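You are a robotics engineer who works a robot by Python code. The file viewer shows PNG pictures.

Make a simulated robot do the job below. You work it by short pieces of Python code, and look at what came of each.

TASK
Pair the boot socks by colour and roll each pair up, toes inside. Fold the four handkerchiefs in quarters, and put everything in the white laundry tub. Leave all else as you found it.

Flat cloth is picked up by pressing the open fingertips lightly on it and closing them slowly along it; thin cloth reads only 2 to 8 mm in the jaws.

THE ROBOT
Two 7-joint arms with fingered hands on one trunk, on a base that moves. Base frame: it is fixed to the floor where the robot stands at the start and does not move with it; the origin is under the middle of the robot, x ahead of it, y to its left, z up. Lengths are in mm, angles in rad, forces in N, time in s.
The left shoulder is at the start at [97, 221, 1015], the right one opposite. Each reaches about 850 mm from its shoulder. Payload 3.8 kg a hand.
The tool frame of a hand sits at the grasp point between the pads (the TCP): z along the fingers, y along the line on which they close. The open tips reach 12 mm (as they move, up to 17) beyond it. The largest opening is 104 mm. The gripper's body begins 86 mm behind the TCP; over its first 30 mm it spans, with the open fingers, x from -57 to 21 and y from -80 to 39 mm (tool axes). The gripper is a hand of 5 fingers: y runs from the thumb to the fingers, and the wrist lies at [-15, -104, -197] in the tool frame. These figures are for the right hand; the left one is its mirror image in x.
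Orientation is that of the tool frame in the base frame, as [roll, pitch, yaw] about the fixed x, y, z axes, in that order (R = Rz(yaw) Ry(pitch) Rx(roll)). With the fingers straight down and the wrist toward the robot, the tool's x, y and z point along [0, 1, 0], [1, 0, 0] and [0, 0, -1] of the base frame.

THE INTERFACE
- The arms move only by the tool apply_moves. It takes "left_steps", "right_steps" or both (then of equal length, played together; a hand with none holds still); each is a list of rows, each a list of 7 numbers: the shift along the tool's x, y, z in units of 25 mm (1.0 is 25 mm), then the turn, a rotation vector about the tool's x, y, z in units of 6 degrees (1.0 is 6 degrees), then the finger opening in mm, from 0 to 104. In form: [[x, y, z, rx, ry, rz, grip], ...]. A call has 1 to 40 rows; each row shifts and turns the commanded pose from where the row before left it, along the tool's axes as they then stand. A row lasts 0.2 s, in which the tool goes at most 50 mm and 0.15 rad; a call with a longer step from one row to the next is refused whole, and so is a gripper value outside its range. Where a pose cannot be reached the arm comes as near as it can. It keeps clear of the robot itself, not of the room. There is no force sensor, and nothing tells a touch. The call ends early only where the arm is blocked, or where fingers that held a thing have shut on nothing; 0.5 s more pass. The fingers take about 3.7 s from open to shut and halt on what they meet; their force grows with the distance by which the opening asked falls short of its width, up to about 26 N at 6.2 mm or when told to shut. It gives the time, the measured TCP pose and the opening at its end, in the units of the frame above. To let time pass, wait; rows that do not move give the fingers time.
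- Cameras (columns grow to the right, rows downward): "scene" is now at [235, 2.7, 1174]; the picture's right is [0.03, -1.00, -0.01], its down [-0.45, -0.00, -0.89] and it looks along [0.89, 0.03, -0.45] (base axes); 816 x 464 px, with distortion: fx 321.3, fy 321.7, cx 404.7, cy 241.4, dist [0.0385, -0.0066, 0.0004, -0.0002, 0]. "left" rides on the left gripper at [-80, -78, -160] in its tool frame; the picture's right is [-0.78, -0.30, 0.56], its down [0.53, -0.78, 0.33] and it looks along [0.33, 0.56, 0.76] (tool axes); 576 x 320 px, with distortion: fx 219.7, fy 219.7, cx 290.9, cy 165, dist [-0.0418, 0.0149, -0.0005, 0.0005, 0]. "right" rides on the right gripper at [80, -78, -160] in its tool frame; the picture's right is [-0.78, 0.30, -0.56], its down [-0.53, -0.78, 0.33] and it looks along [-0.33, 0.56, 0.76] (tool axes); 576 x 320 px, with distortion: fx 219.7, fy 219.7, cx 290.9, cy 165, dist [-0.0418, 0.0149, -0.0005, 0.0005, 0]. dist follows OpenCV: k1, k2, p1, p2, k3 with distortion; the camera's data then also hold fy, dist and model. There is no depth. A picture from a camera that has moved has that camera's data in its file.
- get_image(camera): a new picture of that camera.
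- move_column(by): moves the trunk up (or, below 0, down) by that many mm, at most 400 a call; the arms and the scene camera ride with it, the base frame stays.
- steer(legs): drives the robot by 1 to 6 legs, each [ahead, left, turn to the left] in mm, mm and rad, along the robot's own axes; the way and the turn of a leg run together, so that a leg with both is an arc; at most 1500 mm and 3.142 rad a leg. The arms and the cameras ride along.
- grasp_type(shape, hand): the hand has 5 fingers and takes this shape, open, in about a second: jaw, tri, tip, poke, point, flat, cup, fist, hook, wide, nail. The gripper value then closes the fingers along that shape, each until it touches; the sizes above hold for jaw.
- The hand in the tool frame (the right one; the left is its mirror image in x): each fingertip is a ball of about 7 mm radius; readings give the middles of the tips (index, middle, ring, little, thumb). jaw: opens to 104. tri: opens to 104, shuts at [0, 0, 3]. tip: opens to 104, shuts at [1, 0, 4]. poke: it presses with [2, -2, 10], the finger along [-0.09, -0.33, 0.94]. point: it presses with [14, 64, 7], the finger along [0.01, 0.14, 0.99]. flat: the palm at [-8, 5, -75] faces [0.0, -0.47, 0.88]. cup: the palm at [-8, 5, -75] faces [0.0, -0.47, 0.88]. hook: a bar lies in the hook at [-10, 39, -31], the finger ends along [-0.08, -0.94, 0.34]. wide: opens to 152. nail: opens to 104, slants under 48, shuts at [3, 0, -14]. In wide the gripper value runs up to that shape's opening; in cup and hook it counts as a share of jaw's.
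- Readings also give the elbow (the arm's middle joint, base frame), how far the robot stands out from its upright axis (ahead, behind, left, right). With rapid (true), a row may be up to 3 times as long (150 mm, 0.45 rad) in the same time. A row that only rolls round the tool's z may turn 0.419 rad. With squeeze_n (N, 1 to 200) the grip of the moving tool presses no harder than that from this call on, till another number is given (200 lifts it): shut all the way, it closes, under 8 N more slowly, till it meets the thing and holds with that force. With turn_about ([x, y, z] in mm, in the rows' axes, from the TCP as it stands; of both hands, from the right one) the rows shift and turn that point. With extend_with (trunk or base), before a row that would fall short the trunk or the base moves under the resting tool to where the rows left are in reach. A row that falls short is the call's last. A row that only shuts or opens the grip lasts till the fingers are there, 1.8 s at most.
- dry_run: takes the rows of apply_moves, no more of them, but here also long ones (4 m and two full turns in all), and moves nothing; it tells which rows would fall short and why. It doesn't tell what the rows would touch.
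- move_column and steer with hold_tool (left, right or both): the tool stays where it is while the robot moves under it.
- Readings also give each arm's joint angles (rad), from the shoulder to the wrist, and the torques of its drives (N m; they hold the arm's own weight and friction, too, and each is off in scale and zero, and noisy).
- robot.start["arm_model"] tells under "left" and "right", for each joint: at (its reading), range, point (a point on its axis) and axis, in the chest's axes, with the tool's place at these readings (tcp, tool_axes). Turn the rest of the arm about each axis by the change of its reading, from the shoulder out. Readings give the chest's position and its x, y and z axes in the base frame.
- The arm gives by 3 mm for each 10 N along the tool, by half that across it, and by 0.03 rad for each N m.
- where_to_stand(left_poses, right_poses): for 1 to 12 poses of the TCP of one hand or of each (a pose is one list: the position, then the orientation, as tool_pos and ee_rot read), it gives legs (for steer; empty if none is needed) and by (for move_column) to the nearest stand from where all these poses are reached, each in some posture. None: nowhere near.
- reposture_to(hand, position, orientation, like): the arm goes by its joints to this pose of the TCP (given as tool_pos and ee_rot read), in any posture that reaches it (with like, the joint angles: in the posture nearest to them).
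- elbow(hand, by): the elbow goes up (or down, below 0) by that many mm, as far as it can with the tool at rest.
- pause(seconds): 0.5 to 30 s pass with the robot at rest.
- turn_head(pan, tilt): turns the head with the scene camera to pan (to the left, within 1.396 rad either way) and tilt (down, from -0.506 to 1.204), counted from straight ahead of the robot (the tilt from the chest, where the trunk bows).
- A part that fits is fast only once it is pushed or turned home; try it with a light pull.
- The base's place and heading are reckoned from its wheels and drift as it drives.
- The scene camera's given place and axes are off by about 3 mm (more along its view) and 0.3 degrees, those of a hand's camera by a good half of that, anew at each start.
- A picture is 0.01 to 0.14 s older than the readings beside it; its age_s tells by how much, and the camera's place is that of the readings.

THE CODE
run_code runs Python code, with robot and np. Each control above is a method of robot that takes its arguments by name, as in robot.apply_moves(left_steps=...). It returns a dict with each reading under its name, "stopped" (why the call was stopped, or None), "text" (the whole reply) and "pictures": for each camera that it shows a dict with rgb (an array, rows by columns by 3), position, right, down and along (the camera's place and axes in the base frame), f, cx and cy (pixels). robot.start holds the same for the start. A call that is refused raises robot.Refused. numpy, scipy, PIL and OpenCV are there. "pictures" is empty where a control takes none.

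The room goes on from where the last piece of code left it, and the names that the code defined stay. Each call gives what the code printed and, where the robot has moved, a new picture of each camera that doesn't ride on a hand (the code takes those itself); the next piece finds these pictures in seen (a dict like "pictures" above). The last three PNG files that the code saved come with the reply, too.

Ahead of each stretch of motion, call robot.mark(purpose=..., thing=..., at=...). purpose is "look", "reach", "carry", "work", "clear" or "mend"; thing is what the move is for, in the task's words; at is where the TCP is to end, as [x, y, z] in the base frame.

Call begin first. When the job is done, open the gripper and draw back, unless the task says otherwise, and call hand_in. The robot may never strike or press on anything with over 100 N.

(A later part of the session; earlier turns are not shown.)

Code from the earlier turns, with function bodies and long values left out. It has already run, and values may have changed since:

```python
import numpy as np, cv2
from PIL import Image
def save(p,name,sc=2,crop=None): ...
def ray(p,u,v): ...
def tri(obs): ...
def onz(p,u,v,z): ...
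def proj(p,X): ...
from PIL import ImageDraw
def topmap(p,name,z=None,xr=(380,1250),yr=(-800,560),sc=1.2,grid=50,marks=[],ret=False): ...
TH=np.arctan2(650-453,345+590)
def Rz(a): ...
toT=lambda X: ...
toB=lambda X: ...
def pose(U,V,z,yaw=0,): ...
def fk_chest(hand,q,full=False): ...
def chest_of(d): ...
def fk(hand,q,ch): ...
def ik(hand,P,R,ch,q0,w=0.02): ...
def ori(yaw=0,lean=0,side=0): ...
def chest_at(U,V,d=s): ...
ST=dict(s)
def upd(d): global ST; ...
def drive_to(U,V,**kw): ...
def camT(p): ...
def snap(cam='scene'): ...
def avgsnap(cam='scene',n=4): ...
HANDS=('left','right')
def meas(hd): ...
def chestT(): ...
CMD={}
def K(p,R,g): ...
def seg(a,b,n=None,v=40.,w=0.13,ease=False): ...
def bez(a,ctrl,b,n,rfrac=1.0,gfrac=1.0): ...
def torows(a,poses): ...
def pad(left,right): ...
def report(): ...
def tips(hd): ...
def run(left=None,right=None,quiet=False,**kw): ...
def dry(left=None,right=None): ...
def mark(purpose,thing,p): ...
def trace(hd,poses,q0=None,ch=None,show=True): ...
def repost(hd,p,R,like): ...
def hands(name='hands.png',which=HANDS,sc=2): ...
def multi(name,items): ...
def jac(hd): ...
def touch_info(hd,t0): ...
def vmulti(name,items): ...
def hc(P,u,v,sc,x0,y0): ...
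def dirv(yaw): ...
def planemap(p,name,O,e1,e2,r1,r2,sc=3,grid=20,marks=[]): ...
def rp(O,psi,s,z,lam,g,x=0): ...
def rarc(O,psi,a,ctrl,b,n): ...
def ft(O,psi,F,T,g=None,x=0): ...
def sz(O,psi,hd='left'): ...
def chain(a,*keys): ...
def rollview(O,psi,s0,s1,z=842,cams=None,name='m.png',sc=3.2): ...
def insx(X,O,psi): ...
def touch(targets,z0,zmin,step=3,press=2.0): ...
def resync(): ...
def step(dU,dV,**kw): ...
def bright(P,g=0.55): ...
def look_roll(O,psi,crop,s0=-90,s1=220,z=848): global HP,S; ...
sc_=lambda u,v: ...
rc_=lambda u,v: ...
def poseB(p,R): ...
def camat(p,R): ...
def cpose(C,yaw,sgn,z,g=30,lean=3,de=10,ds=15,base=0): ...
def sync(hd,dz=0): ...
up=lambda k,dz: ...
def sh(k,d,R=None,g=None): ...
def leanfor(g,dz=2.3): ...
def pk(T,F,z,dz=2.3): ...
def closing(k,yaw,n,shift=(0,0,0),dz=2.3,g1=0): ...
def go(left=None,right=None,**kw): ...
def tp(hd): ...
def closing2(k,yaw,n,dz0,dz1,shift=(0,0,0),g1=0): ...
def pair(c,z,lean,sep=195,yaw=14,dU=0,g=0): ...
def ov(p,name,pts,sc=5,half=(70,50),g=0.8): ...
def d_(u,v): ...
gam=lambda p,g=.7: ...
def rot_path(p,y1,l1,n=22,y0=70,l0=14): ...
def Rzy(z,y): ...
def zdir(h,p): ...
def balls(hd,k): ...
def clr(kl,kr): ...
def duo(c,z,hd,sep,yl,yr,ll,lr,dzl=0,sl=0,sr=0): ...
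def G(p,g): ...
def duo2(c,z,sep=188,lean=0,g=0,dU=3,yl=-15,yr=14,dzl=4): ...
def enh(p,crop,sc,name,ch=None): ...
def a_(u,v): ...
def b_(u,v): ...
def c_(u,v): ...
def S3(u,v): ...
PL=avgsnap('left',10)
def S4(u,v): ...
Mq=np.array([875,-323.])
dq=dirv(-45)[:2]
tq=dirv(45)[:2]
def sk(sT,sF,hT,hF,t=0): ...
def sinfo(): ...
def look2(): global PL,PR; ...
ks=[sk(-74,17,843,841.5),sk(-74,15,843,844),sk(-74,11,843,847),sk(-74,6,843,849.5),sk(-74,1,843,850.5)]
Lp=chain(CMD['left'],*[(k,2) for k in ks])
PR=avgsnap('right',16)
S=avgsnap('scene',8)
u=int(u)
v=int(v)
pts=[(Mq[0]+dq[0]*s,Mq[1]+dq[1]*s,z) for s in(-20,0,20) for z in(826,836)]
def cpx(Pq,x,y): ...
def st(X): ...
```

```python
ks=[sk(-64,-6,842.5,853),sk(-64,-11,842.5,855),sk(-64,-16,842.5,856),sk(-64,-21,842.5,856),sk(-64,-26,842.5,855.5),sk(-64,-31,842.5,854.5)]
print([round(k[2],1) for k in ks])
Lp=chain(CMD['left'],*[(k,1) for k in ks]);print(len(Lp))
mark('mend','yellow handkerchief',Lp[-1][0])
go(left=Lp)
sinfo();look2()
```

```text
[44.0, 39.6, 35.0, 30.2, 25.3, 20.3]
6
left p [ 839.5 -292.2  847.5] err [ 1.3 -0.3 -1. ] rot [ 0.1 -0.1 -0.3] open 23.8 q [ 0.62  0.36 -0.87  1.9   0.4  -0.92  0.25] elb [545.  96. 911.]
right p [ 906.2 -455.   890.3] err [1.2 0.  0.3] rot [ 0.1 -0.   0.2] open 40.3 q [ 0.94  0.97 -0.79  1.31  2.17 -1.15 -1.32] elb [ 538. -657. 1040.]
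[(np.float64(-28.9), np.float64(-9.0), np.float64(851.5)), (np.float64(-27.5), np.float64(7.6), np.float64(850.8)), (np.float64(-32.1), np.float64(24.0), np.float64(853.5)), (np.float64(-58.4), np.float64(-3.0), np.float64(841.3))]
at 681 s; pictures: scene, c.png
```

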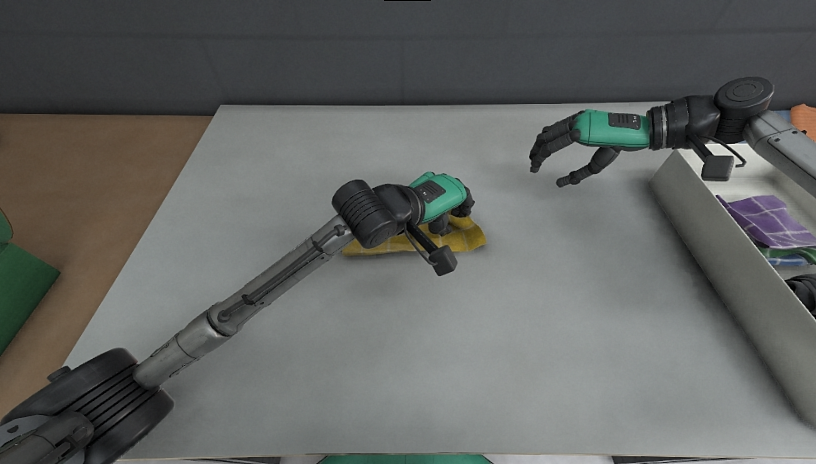

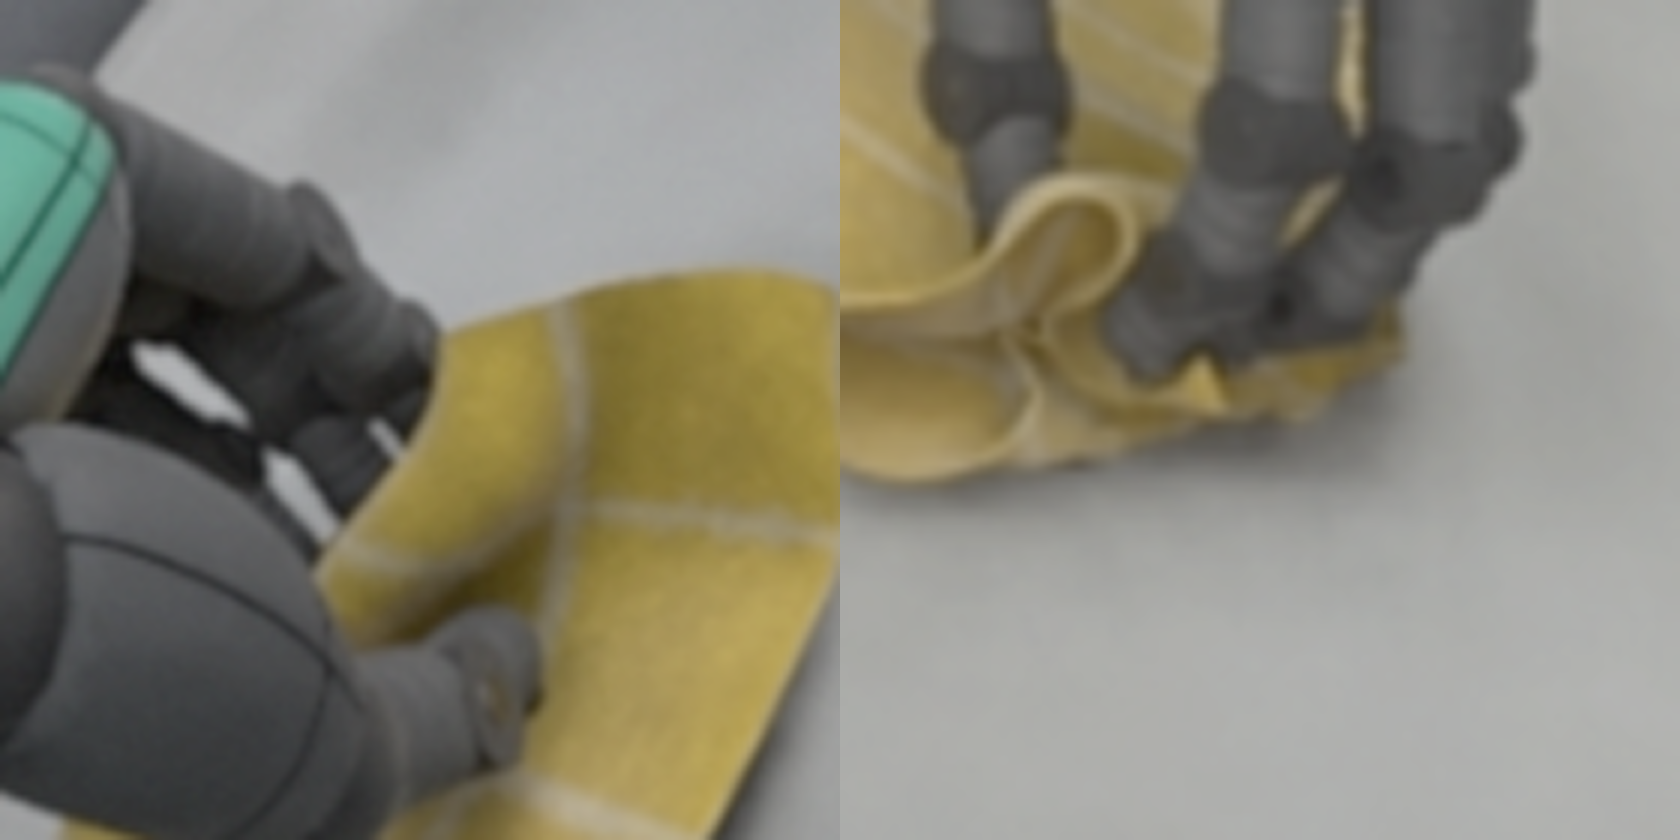

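```python
a=CMD['left']
R1=ori(-45,17)
c=Mq+dq*(-45)+tq*(-2.5)-np.array([1.8,.3])
ks=[K(np.r_[c,851],R1,15),K(np.r_[c,853.5],R1,10),K(np.r_[c,855],R1,5),K(np.r_[c,855],R1,0)]
ks+=[ks[-1]]*4
k2=K(np.r_[c-dq*16,880],ori(-45,8),0)
ks+=chain(ks[-1],(k2,4))
mark('mend','yellow handkerchief',k2[0])
go(left=ks)
sinfo();look2()
```

```text
left p [ 828.8 -282.   878.5] err [ 0.5 -0.1 -1.5] rot [ 0.1  0.1 -0.2] open 9.7 q [ 0.78  0.3  -0.87  1.9   0.54 -1.27  0.26] elb [584.  78. 934.]
right p [ 906.3 -455.1  890.3] err [ 1.3 -0.1  0.3] rot [ 0.1 -0.   0.2] open 40.3 q [ 0.94  0.97 -0.79  1.31  2.17 -1.15 -1.32] elb [ 538. -657. 1040.]
[(np.float64(-51.2), np.float64(-8.9), np.float64(876.9)), (np.float64(-50.4), np.float64(6.6), np.float64(877.0)), (np.float64(-54.2), np.float64(23.5), np.float64(880.0)), (np.float64(-64.5), np.float64(-5.0), np.float64(878.0))]
at 684 s; pictures: scene, c.png
```

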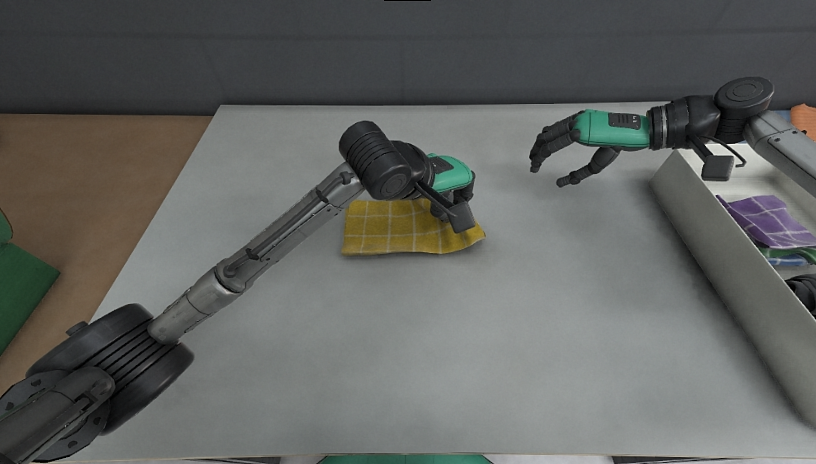

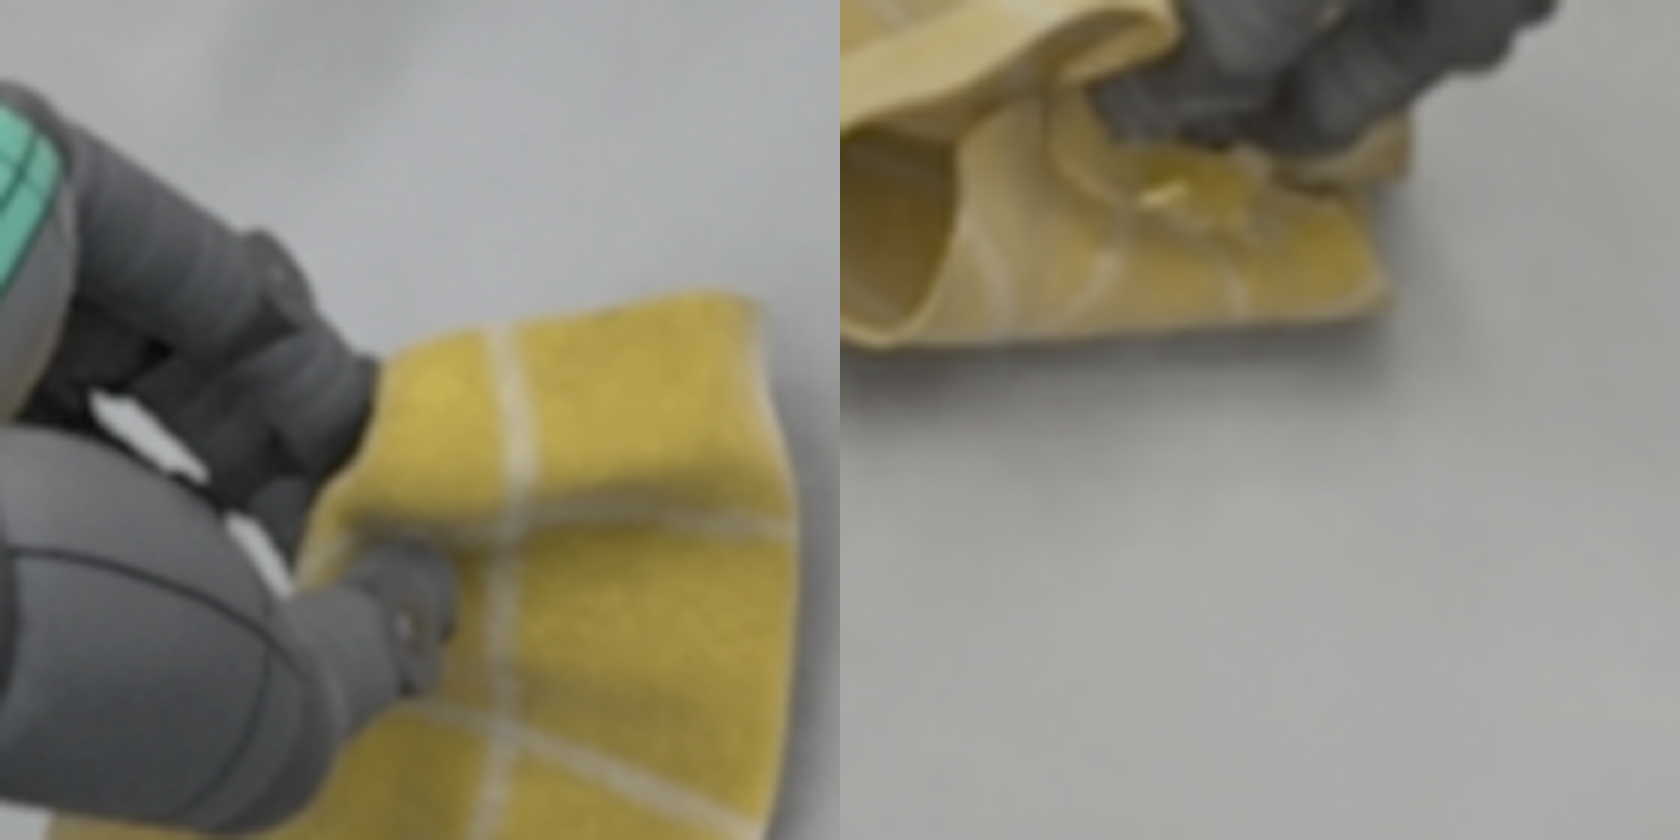

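```python
PR=avgsnap('right',16);S=avgsnap('scene',8)
enh(PR,(140,35,260,130),11,'e1.png')
save(S,'s.png',5,(330,160,520,280))
```

```text
at 684 s; pictures: e1.png, s.png
```

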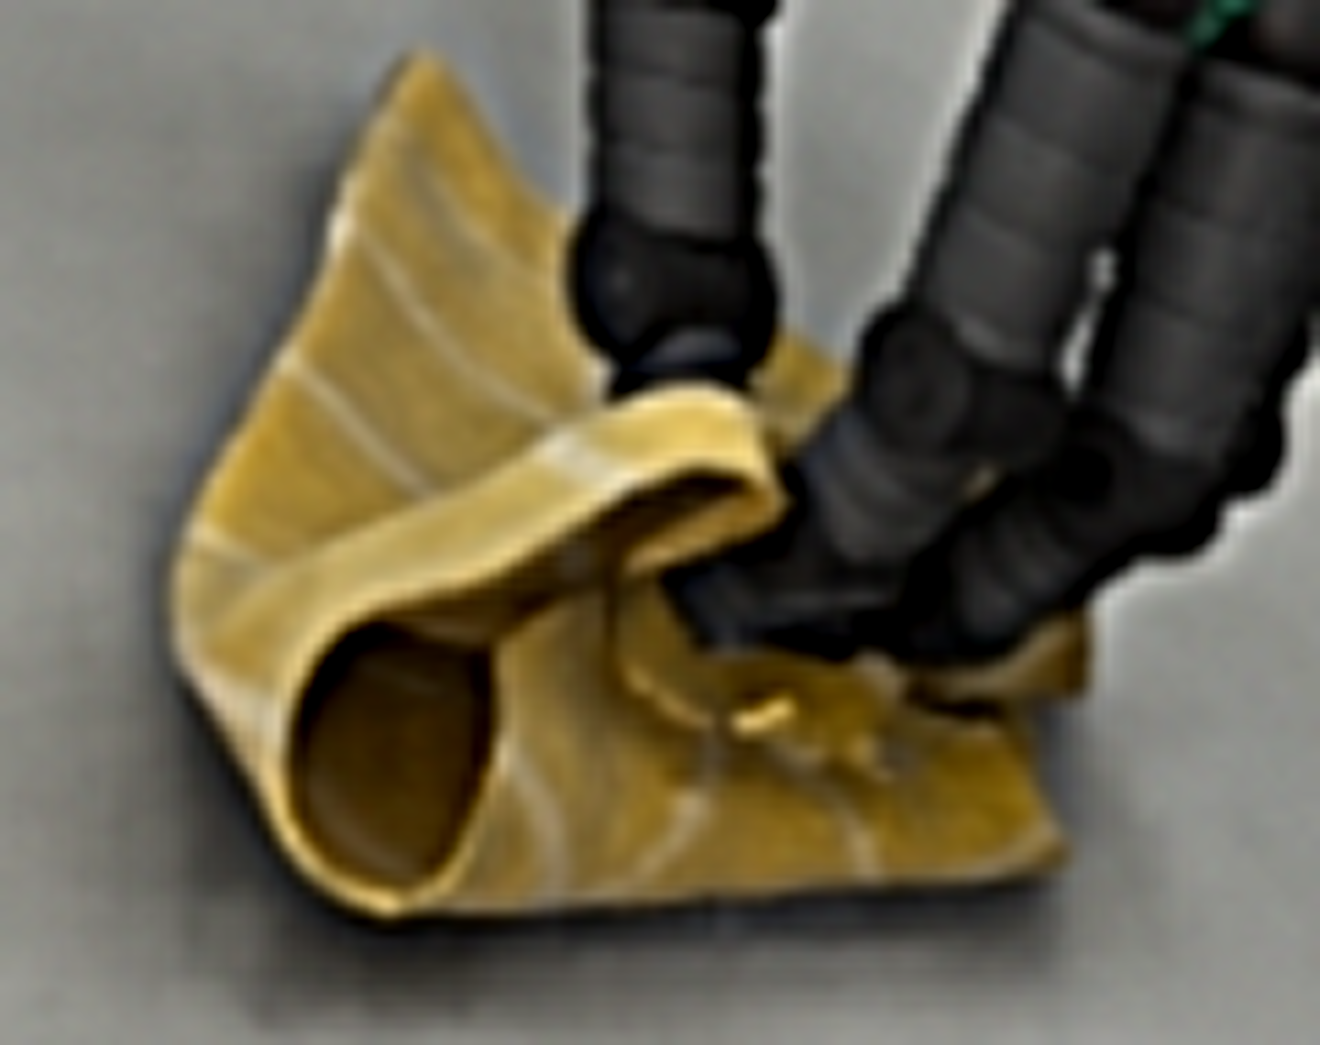

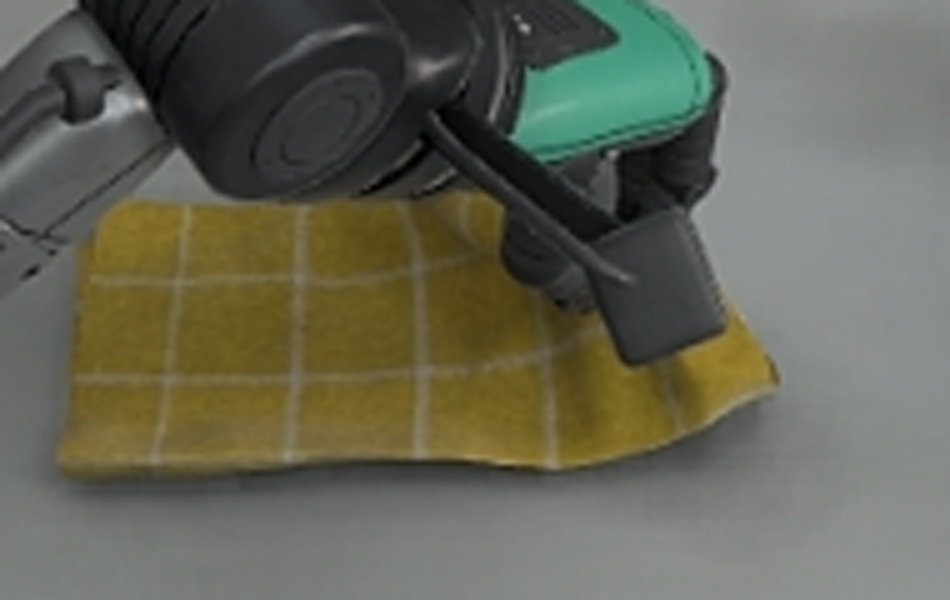

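```python
def E(x,y):return (PR,140+(x+.5)/11-.5,35+(y+.5)/11-.5)
def S5(x,y):return (S,330+x/5,160+y/5)
for nm,p_,zs in [('bightN',(390,910),(830,838,846)),('l1',(555,905),(830,838)),('l5',(625,895),(830,838)),('l2',(872,875),(830,838)),('bightF',(1060,860),(830,838)),('cross',(725,735),(845,855)),('edge',(500,650),(860,870))]:
    print(nm,[(onz(*E(*p_),z).round(),st(onz(*E(*p_),z))) for z in zs])
X,e=tri([E(290,720),S5(775,378)]);print('foldend',X.round(),st(X),e)
X,e=tri([E(200,545),S5(680,432)]);print('fold5',X.round(),st(X),e)
X,e=tri([E(420,55),S5(62,470)]);print('leftend',X.round(),st(X),e)
print(ST["left joints allow a turn about the tool's z of"],ST["right joints allow a turn about the tool's z of"])
print([j['range'] for j in robot.start['arm_model']['right']['joints']] if 'joints' in robot.start['arm_model']['right'] else robot.start['arm_model']['right'])
```

```text
bightN [(array([ 813., -315.,  830.]), (np.float64(-49.4), np.float64(-37.7), np.float64(830.0))), (array([ 812., -326.,  838.]), (np.float64(-42.2), np.float64(-46.5), np.float64(838.0))), (array([ 811., -337.,  846.]), (np.float64(-35.0), np.float64(-55.3), np.float64(846.0)))]
l1 [(array([ 830., -300.,  830.]), (np.float64(-47.8), np.float64(-15.8), np.float64(830.0))), (array([ 828., -312.,  838.]), (np.float64(-40.7), np.float64(-25.6), np.float64(838.0)))]
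l5 [(array([ 838., -292.,  830.]), (np.float64(-48.3), np.float64(-4.5), np.float64(830.0))), (array([ 835., -304.,  838.]), (np.float64(-41.2), np.float64(-14.8), np.float64(838.0)))]
l2 [(array([ 869., -261.,  830.]), (np.float64(-47.8), np.float64(39.7), np.float64(830.0))), (array([ 866., -275.,  838.]), (np.float64(-40.7), np.float64(27.4), np.float64(838.0)))]
bightF [(array([ 899., -232.,  830.]), (np.float64(-47.3), np.float64(81.7), np.float64(830.0))), (array([ 894., -247.,  838.]), (np.float64(-40.2), np.float64(67.5), np.float64(838.0)))]
cross [(array([ 842., -272.,  845.]), (np.float64(-59.6), np.float64(12.8), np.float64(845.0))), (array([ 839., -290.,  855.]), (np.float64(-49.1), np.float64(-2.3), np.float64(855.0)))]
edge [(array([ 812., -305.,  860.]), (np.float64(-57.3), np.float64(-31.5), np.float64(860.0))), (array([ 811., -322.,  870.]), (np.float64(-45.9), np.float64(-45.2), np.float64(870.0)))]
foldend [ 798. -339.  864.] (np.float64(-43.4), np.float64(-66.0), np.float64(863.7)) [1.7, 1.7]
fold5 [ 784. -307.  857.] (np.float64(-75.6), np.float64(-53.4), np.float64(856.6)) [0.1, 0.1]
leftend [ 781. -107.  840.] (np.float64(-219.1), np.float64(86.4), np.float64(839.9)) [0.3, 0.3]
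[3.142, -1.571] [0.873, -1.92]
{'at': [0.55292, 2.0649, 0.40177, 2.24624, 1.90747, -1.26275, 0.82362], 'range': [[-1.15192, 2.96706], [-0.40143, 2.56563], [-2.56563, 2.56563], [0.03491, 2.51327], [-2.86234, 2.86234], [-2.00713, 2.00713], [-3.00197, 3.00197]], 'point': [[39.7, -152.1, 0.2], [39.7, -221.1, 0.2], [17.8, -298.2, 35.5], [-15.3, -472.7, 141.0], [55.8, -416.6, 201.8], [195.4, -261.6, 280.7], [240.2, -261.7, 248.8]], 'axis': [[0.0, -1.0, 0.0], [-0.8509, 0.0, -0.5254], [-0.2492, -0.8804, 0.4035], [-0.7584, 0.4365, 0.484], [0.6258, 0.6952, 0.3536], [0.4225, -0.6833, 0.5955], [0.8145, -0.0021, -0.5802]], 'slides': [False, False, False, False, False, False, False], 'tcp': [354.5, -246.9, 124.1], 'tool_axes': [[0.0046, 1.0, 0.0029], [0.9535, -0.0053, 0.3013], [0.3013, 0.0014, -0.9535]]}
at 684 s; pictures: none, as the robot has not moved
```

```python
def ptpose(tipp,R,g=40):return K(np.array(tipp,float)-R@np.array([14,64,7.]),R,g)
fd=np.array([0.01,0.14,0.99])
for yaw,lean,side in [(120,10,-45),(135,5,-45),(135,12,-42),(150,0,-48),(160,-5,-50),(110,18,-40)]:
    R=ori(yaw,lean,side);k=ptpose((813,-308,836),R);f=R@fd
    pre=sh(k,(-10,-70,30))
    path=chain(CMD['right'],(pre,6),(k,3))
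    d=robot.dry_run(right_steps=torows(CMD['right'],path))
    cam=k[0]+R@np.array([80,-78,-160]);wr=k[0]+R@np.array([-15,-104,-197])
    print(yaw,lean,side,'hd',np.degrees(np.arctan2(f[1],f[0])).round(),'pitch',np.degrees(np.arcsin(-f[2])).round(),'tcp',k[0].round(),'cam',cam.round(),'wr',wr.round(),'th',[(k[0]+R@np.array([0,-45,z])).round(0)[2] for z in(-10,-30,-50)],'clr',np.round(clr(CMD['left'],k)),len(path),d['text'][:150])
```

```text
120 10 -45 hd 51.0 pitch 42.0 tcp [ 850. -362.  840.] cam [ 746. -522.  882.] wr [ 803. -538.  969.] th [np.float64(839.0), np.float64(853.0), np.float64(867.0)] clr [25.  5.  5.] 10 every row is in reach
right fingertips at the last pose, as now bent (base frame): [[888.0, -159.0, 838.0], [898.0, -153.0, 849.0], [906.0, -149.0, 86
135 5 -45 hd 61.0 pitch 44.0 tcp [ 862. -350.  845.] cam [ 801. -529.  895.] wr [ 854. -524.  985.] th [np.float64(848.0), np.float64(862.0), np.float64(877.0)] clr [13.  5.  5.] 12 every row is in reach
right fingertips at the last pose, as now bent (base frame): [[893.0, -151.0, 841.0], [900.0, -142.0, 853.0], [906.0, -135.0, 86
135 12 -42 hd 69.0 pitch 44.0 tcp [ 863. -350.  837.] cam [ 809. -532.  885.] wr [ 873. -531.  968.] th [np.float64(835.0), np.float64(849.0), np.float64(864.0)] clr [17.  5.  5.] 11 every row is in reach
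right fingertips at the last pose, as now bent (base frame): [[894.0, -151.0, 836.0], [902.0, -141.0, 847.0], [910.0, -135.0, 86
150 0 -48 hd 71.0 pitch 42.0 tcp [ 871. -336.  851.] cam [ 852. -525.  899.] wr [ 892. -506.  994.] th [np.float64(858.0), np.float64(871.0), np.float64(885.0)] clr [5. 5. 5.] 14 every row is in reach
right fingertips at the last pose, as now bent (base frame): [[896.0, -142.0, 844.0], [899.0, -131.0, 857.0], [902.0, -123.0, 87
160 -5 -50 hd 76.0 pitch 41.0 tcp [ 873. -326.  857.] cam [ 883. -515.  905.] wr [ 911. -490. 1003.] th [np.float64(867.0), np.float64(880.0), np.float64(893.0)] clr [-1.  5.  5.] 15 every row is in reach
right fingertips at the last pose, as now bent (base frame): [[896.0, -136.0, 848.0], [896.0, -125.0, 861.0], [896.0, -117.0, 87
110 18 -40 hd 50.0 pitch 43.0 tcp [ 841. -367.  830.] cam [ 720. -514.  873.] wr [ 784. -546.  950.] th [np.float64(823.0), np.float64(838.0), np.float64(852.0)] clr [33.  5.  5.] 9 every row is in reach
right fingertips at the last pose, as now bent (base frame): [[883.0, -163.0, 832.0], [896.0, -159.0, 842.0], [907.0, -157.0, 85
at 684 s; pictures: scene
```

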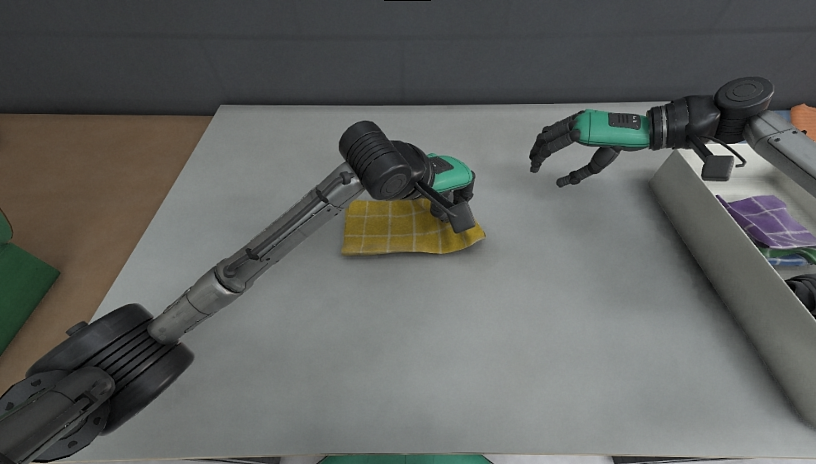

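```python
PR0=PR
def stz(s,t,z):return np.r_[Mq+dq*s+tq*t,z]
def thpose(tipp,R,g=104):return K(np.array(tipp,float)-R@np.array([0,-60,2.]),R,g)
RT=ori(130,9,-46)
kp=thpose(stz(-54,-28,833),RT)
for nm,c in dict(index=(6,59,3),little=(-43,57,-19),knL=(-43,40,-70),palm=(-8,5,-75),cam=(80,-78,-160),wrist=(-15,-104,-197),thIP=(0,-62,-22),thenar=(0,-55,-70)).items():
    q=kp[0]+RT@np.array(c,float);print(nm,q.round(),st(q))
print(clr(CMD['left'],kp))
kh=thpose(stz(-44,-95,862),RT)
mid=K((850,-430,905),ori(100,16,-20),80)
Rp=chain(CMD['right'],(mid,5),(kh,6))
print([round(clr(CMD['left'],y)[0]) for y in Rp],[round((y[0]+y[1]@np.array([80,-78,-160]))[2]) for y in Rp],[round((y[0]+y[1]@np.array([80,-78,-160]))[1]) for y in Rp])
mark('mend','yellow handkerchief',kh[0])
go(right=Rp)
P=hands('h.png',HANDS,2)
```

```text
index [ 738. -216.  847.] (np.float64(-172.2), np.float64(-21.1), np.float64(846.7))
little [ 759. -212.  896.] (np.float64(-160.7), np.float64(-3.8), np.float64(896.3))
knL [ 745. -253.  929.] (np.float64(-141.7), np.float64(-42.3), np.float64(928.6))
palm [ 744. -295.  902.] (np.float64(-113.1), np.float64(-72.9), np.float64(901.7))
cam [ 702. -435.  884.] (np.float64(-42.7), np.float64(-201.7), np.float64(884.5))
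wrist [ 758. -441.  973.] (np.float64(0.9), np.float64(-166.0), np.float64(973.3))
thIP [ 807. -319.  849.] (np.float64(-50.9), np.float64(-45.6), np.float64(849.2))
thenar [ 779. -340.  883.] (np.float64(-55.6), np.float64(-79.8), np.float64(883.2))
(np.float64(25.791704594379055), 3, 3)
[111, 100, 91, 83, 76, 59, 48, 44, 47, 53, 59] [1003, 1003, 1002, 1002, 1002, 986, 971, 956, 941, 927, 913] [-560, -560, -560, -560, -560, -549, -538, -527, -515, -503, -490]
left p [-1111.6  -493.7  -241.7] err [-1939.9  -211.8 -1121.7] rot [  28.8 -132.6  -24.2] open 9.7 q [ 0.78  0.3  -0.87  1.9   0.54 -1.27  0.26] elb [-1071.   -57.  -267.]
right p [-1039.9  -481.6  -304.5] err [-1777.5  -166.9 -1177.3] rot [  28.3 -132.8  -24.2] open 103.0 q [ 0.49  1.19 -0.7   2.09  2.13 -0.9  -2.2 ] elb [-887. -653. -749.]
at 687 s; pictures: scene, h.png
```

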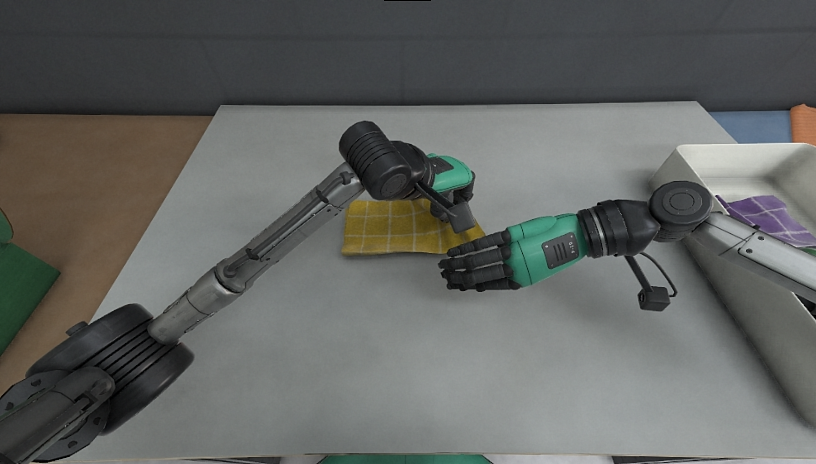

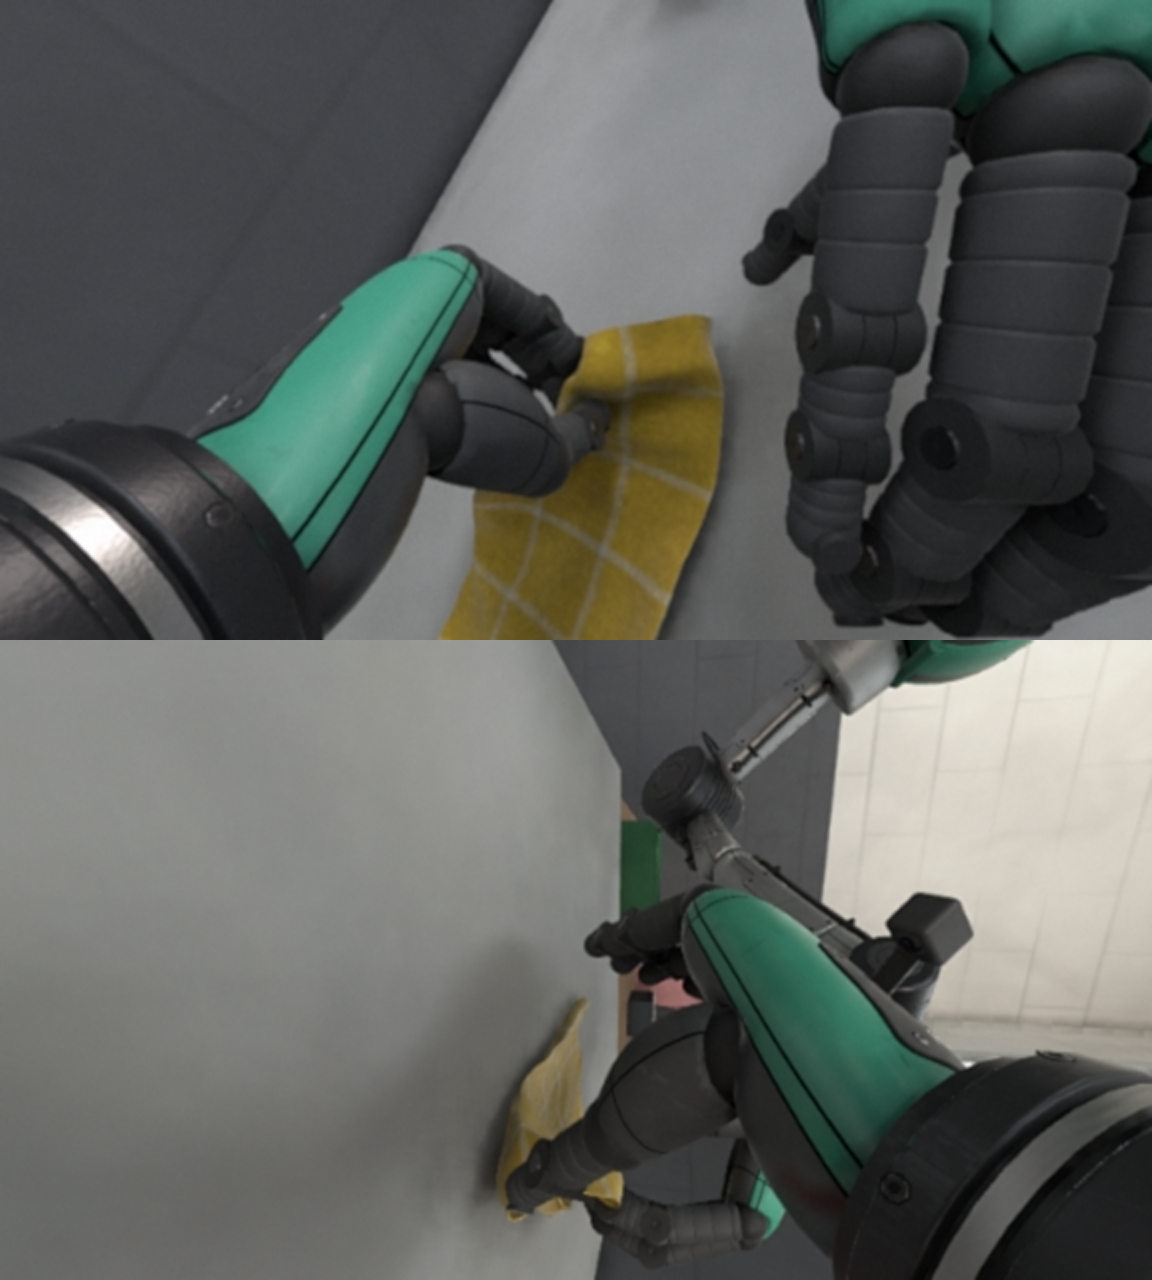

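```python
RTH=RT.copy()
import __main__
RT=Rz(TH)
report();print(tp('right'))
```

```text
left p [ 828.8 -281.8  878.4] err [ 0.5  0.1 -1.6] rot [ 0.2  0.  -0.2] open 9.7 q [ 0.78  0.3  -0.87  1.9   0.54 -1.27  0.26] elb [584.  79. 935.]
right p [ 738.7 -315.   872.4] err [ 1.1 -0.2 -0.4] rot [ 0.1 -0.2  0.2] open 103.0 q [ 0.49  1.19 -0.7   2.09  2.13 -0.9  -2.2 ] elb [ 457. -692. 1042.]
[[700.4, -273.1, 874.9], [710.8, -263.5, 887.6], [777.2, -358.7, 861.0]]
at 687 s; pictures: none, as the robot has not moved
```

```python
PR=avgsnap('right',12);PL=avgsnap('left',8)
enh(PR,(235,220,335,310),11,'e1.png')
im=Image.open('e1.png');d=ImageDraw.Draw(im)
cands={'A':(805,-330,850),'B':(812,-315,842),'P':tuple(stz(-54,-28,833)),'F':(798,-339,864),'N':(812,-326,838),'E':(812,-313,865)}
for k,X in cands.items():
    u,v=(proj(PR,np.array([X],float))[0]-[235,220]+.5)*11;d.ellipse([u-5,v-5,u+5,v+5],fill='cyan');d.text((u+8,v),k,fill='red')
im.rotate(90,expand=True).save('e1.png')
enh(PR0,(140,55,260,130),9,'e2.png')
im=Image.open('e2.png');d=ImageDraw.Draw(im)
for k,X in cands.items():
    u,v=(proj(PR0,np.array([X],float))[0]-[140,55]+.5)*9;d.ellipse([u-5,v-5,u+5,v+5],fill='cyan');d.text((u+8,v),k,fill='red')
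im.save('e2.png')
```

```text
at 687 s; pictures: e1.png, e2.png
```

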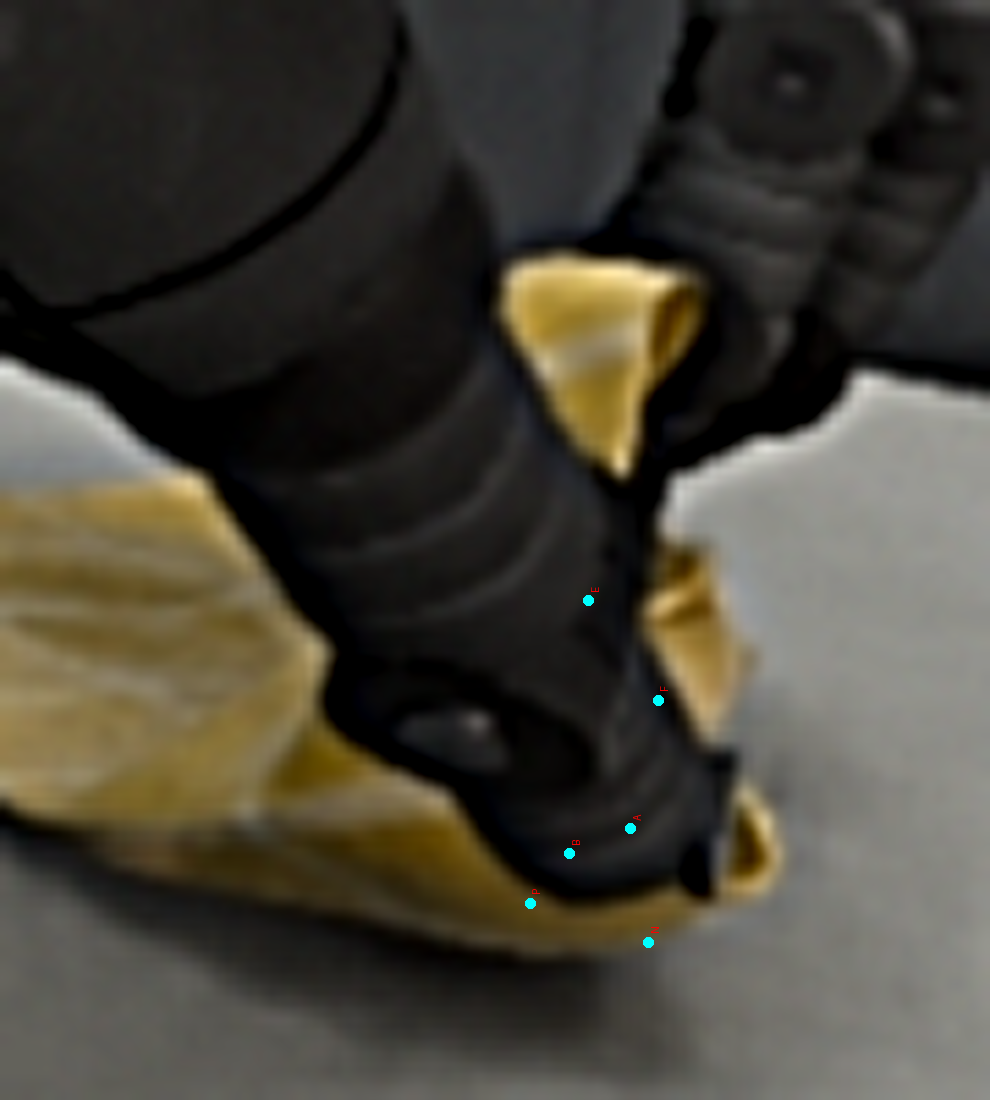

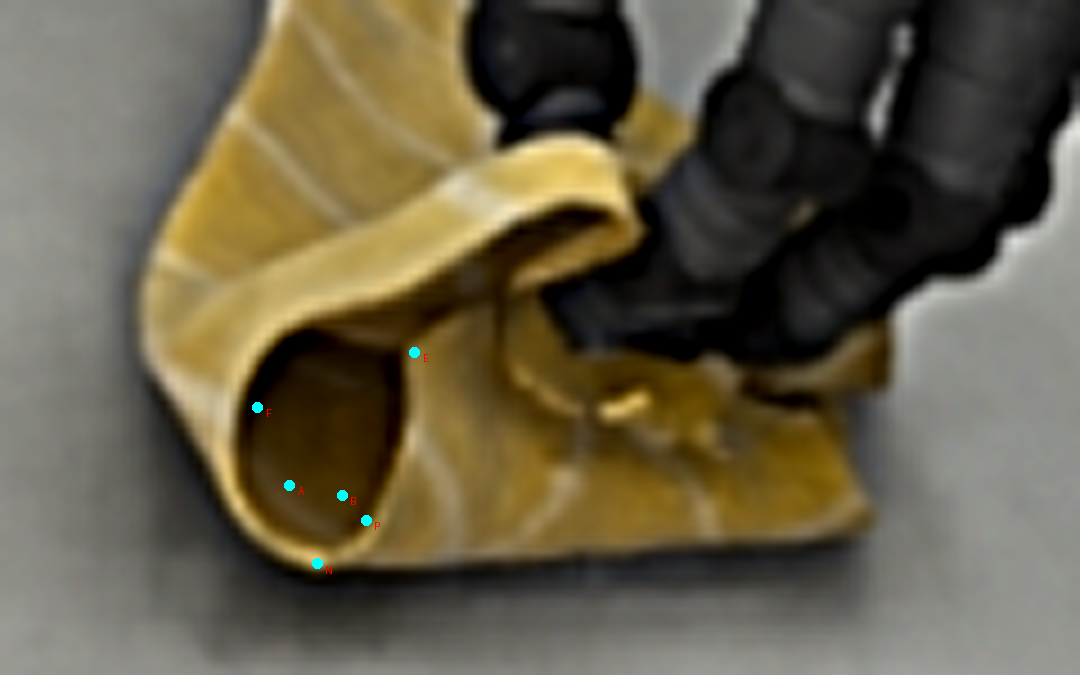

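```python
def R1(x,y):return (PR,235+(1099-y+.5)/11-.5,220+(x+.5)/11-.5)
def R0(x,y):return (PR0,140+(x+.5)/9-.5,55+(y+.5)/9-.5)
for a in [(778,862),(750,888),(748,790)]:
    best=[]
    for b in [(318,565),(280,550),(250,510),(235,450),(240,390),(265,345),(300,318),(360,550),(390,500),(410,430)]:
        X,e=tri([R1(*a),R0(*b)]);best.append((e[0],b,X.round(1),st(X)))
    best.sort(key=lambda r:r[0]);print(a);[print('  ',r) for r in best[:3]]
X,e=tri([R1(680,290),R0(630,215)]);print('loop',X.round(),st(X),e)
enh(PL,(270,130,410,230),8,'e1.png')
im=Image.open('e1.png');d=ImageDraw.Draw(im)
for k,X in cands.items():
    u,v=(proj(PL,np.array([X],float))[0]-[270,130]+.5)*8;d.ellipse([u-5,v-5,u+5,v+5],fill='cyan');d.text((u+8,v),k,fill='red')
u,v=(proj(PL,tips('right')[4:5])[0]-[270,130]+.5)*8;d.ellipse([u-5,v-5,u+5,v+5],fill='magenta')
im.save('e1.png')
```

```text
(778, 862)
   (0.3, (360, 550), array([ 814.7, -335.6,  848.9]), (np.float64(-33.7), np.float64(-51.5), np.float64(848.9)))
   (0.6, (280, 550), array([ 805.9, -345.5,  852.1]), (np.float64(-33.0), np.float64(-64.8), np.float64(852.1)))
   (1.1, (318, 565), array([ 810.4, -341.2,  849.9]), (np.float64(-32.8), np.float64(-58.6), np.float64(849.9)))
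(750, 888)
   (0.1, (280, 550), array([ 806.3, -342.3,  849.3]), (np.float64(-35.0), np.float64(-62.2), np.float64(849.3)))
   (0.6, (318, 565), array([ 810.9, -337.8,  846.9]), (np.float64(-34.8), np.float64(-55.8), np.float64(846.9)))
   (0.8, (360, 550), array([ 815.3, -332.1,  845.8]), (np.float64(-35.8), np.float64(-48.7), np.float64(845.8)))
(748, 790)
   (0.6, (390, 500), array([ 815.8, -329.9,  853.4]), (np.float64(-37.0), np.float64(-46.8), np.float64(853.4)))
   (1.4, (250, 510), array([ 800.9, -347.4,  858. ]), (np.float64(-35.1), np.float64(-69.7), np.float64(858.0)))
   (1.7, (235, 450), array([ 797.9, -348. ,  861.3]), (np.float64(-36.8), np.float64(-72.2), np.float64(861.3)))
loop [ 828. -301.  891.] (np.float64(-49.0), np.float64(-18.1), np.float64(891.1)) [0.3, 0.3]
at 687 s; pictures: e1.png
```

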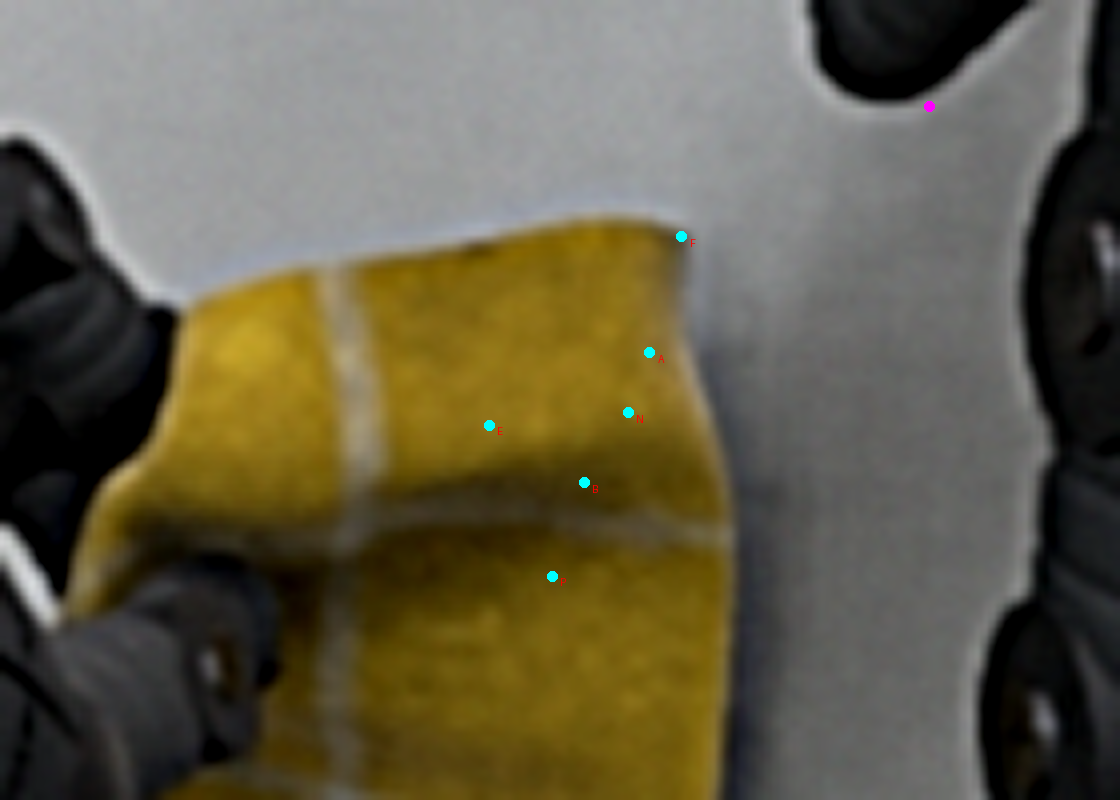

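```python
o,d=ray(*R0(330,450))
onV=lambda V:o+d*(V-o[1])/d[1]
print(d.round(2),[onV(V).round(1) for V in(-362,-345,-330,-315,-300)])
RTH=ori(135,8,-50)
k1=thpose((791,-368,869),ori(132,9,-48));k2=thpose(onV(-360)+[-1,0,0],RTH);k3=thpose(onV(-322)+[-1,0,0],RTH)
Rp=chain(CMD['right'],(k1,2),(k2,2),(k3,6))
print([round(clr(CMD['left'],y)[0]) for y in Rp],[round((y[0]+y[1]@np.array([80,-78,-160]))[2]) for y in Rp])
kp=thpose((813,-305,831),RTH);print('cam at pin',kp[0]+RTH@np.array([80,-78,-160]))
mark('mend','yellow handkerchief',k3[0])
go(right=Rp);print(tp('right'))
def look3():
    global PL,PR
    PR=avgsnap('right',8);PL=avgsnap('left',6)
    f=lambda im:(255*(im/255.)**.7).astype(np.uint8)
    a=cv2.resize(f(PL['rgb'][110:260,250:400]),(840,840),interpolation=cv2.INTER_CUBIC)
    b=cv2.resize(f(np.rot90(PR['rgb'][190:320,220:350])),(840,840),interpolation=cv2.INTER_CUBIC)
    Image.fromarray(np.hstack([a,b])).save('c.png')
look3()
```

```text
[ 0.07  0.84 -0.54] [array([ 804.7, -362. ,  877.5]), array([ 806. , -345. ,  866.7]), array([ 807.2, -330. ,  857.1]), array([ 808.4, -315. ,  847.5]), array([ 809.6, -300. ,  837.9])]
[60, 58, 52, 47, 44, 42, 40, 39, 38, 38] [914, 915, 915, 916, 912, 908, 904, 900, 896, 892]
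cam at pin [ 705.70779666 -445.9336845   870.92592735]
left p [ 829.1 -281.1  878.2] err [ 0.8  0.9 -1.8] rot [ 0.2  0.  -0.2] open 9.7 q [ 0.78  0.3  -0.87  1.9   0.54 -1.27  0.26] elb [583.  79. 935.]
right p [ 765.1 -281.6  861.7] err [ 1.2 -0.4  0.1] rot [ 0.1 -0.1  0.1] open 103.0 q [ 0.59  1.01 -0.77  1.95  2.06 -0.96 -2.26] elb [ 488. -664. 1006.]
[[723.7, -242.8, 863.1], [732.5, -232.9, 876.8], [807.4, -321.9, 851.3]]
at 690 s; pictures: scene, c.png
```

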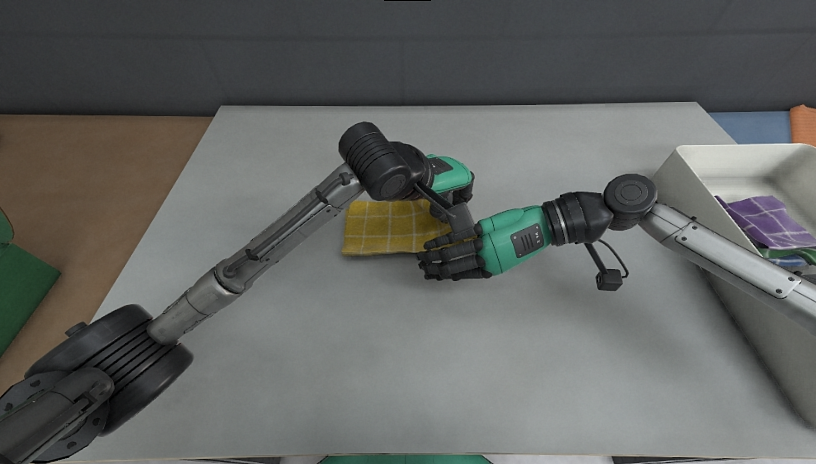

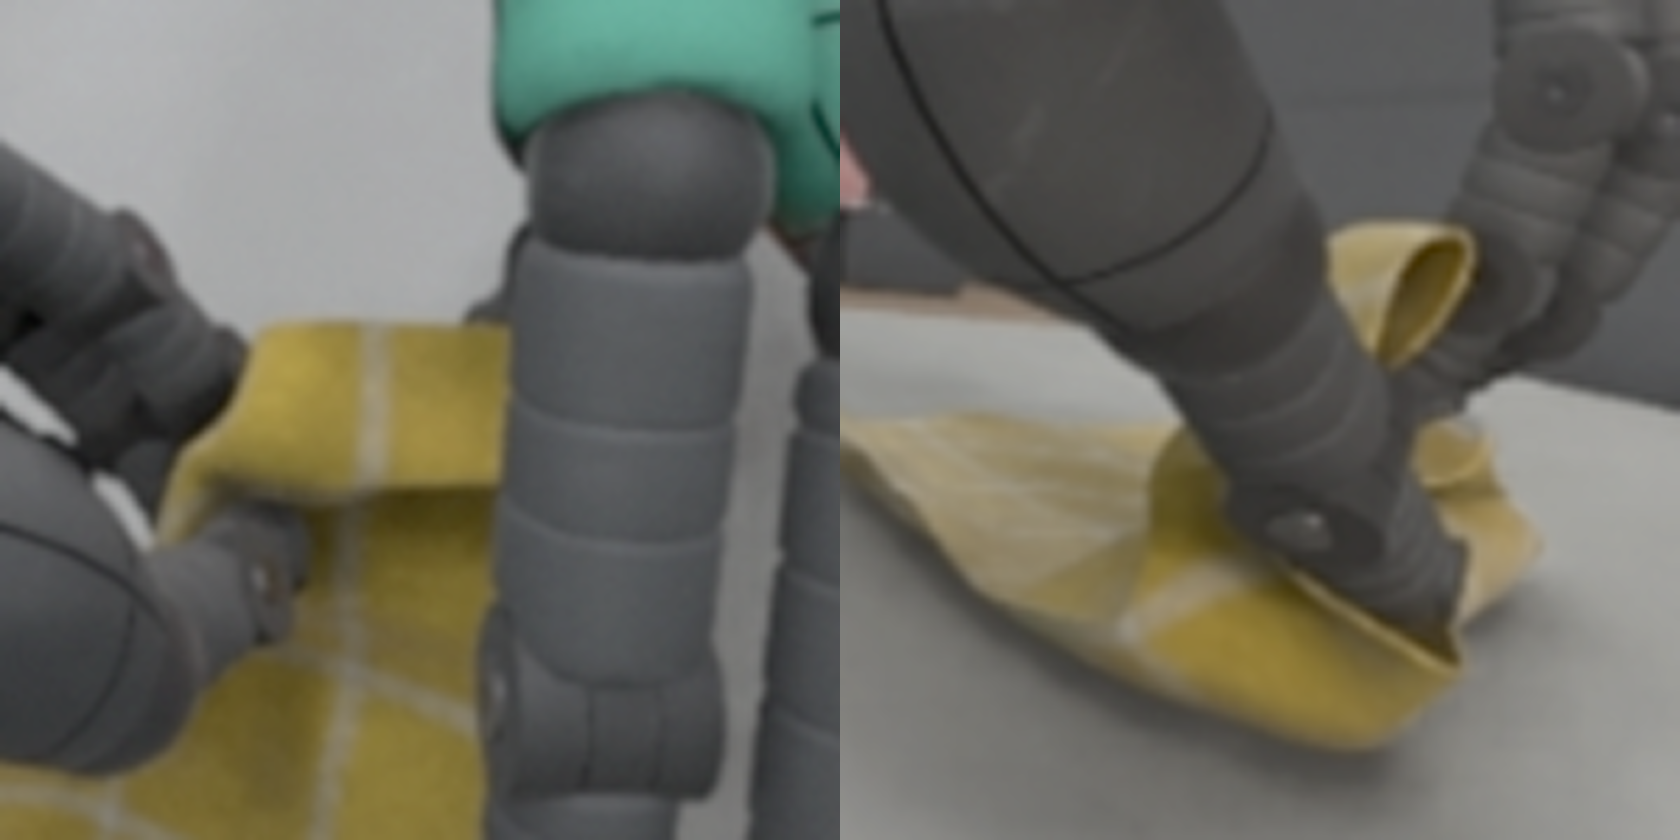

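```python
k4=thpose((809,-313,841),RTH);k5=thpose((813,-307,830.5),RTH)
mark('mend','yellow handkerchief',k5[0])
go(right=chain(CMD['right'],(k4,2),(k5,3))+[k5]);print(tp('right'))
a=CMD['left']
b=sh(a,np.r_[-dq*8+tq*10,26])
mark('mend','yellow handkerchief',b[0])
go(left=[a]*3+chain(a,(b,7)),squeeze_n=1.5)
print(tp('right'));look3()
```

```text
left p [ 828.9 -281.1  878.1] err [ 0.6  0.8 -1.9] rot [ 0.2  0.  -0.2] open 9.7 q [ 0.78  0.3  -0.87  1.9   0.54 -1.27  0.26] elb [583.  80. 935.]
right p [ 770.5 -266.9  840.5] err [ 0.5 -0.7  0.4] rot [-0.  -0.3  0.2] open 97.6 q [ 0.59  0.94 -0.8   1.9   2.01 -0.95 -2.28] elb [ 494. -651.  991.]
[[729.0, -228.2, 841.7], [737.8, -218.2, 855.4], [813.9, -306.3, 833.3]]
left p [ 830.2 -268.9  904.2] err [ 0.5  0.3 -1.8] rot [ 0.2  0.  -0.2] open 5.0 q [ 0.81  0.32 -0.83  1.94  0.59 -1.32  0.26] elb [589.  85. 943.]
right p [ 770.7 -267.1  841.7] err [ 0.7 -0.9  1.6] rot [-0.3 -0.5  0.2] open 94.3 q [ 0.6   0.94 -0.8   1.9   2.   -0.95 -2.27] elb [ 495. -651.  992.]
[[729.1, -228.4, 842.6], [737.9, -218.4, 856.2], [811.1, -306.3, 831.6]]
at 694 s; pictures: scene, c.png
```

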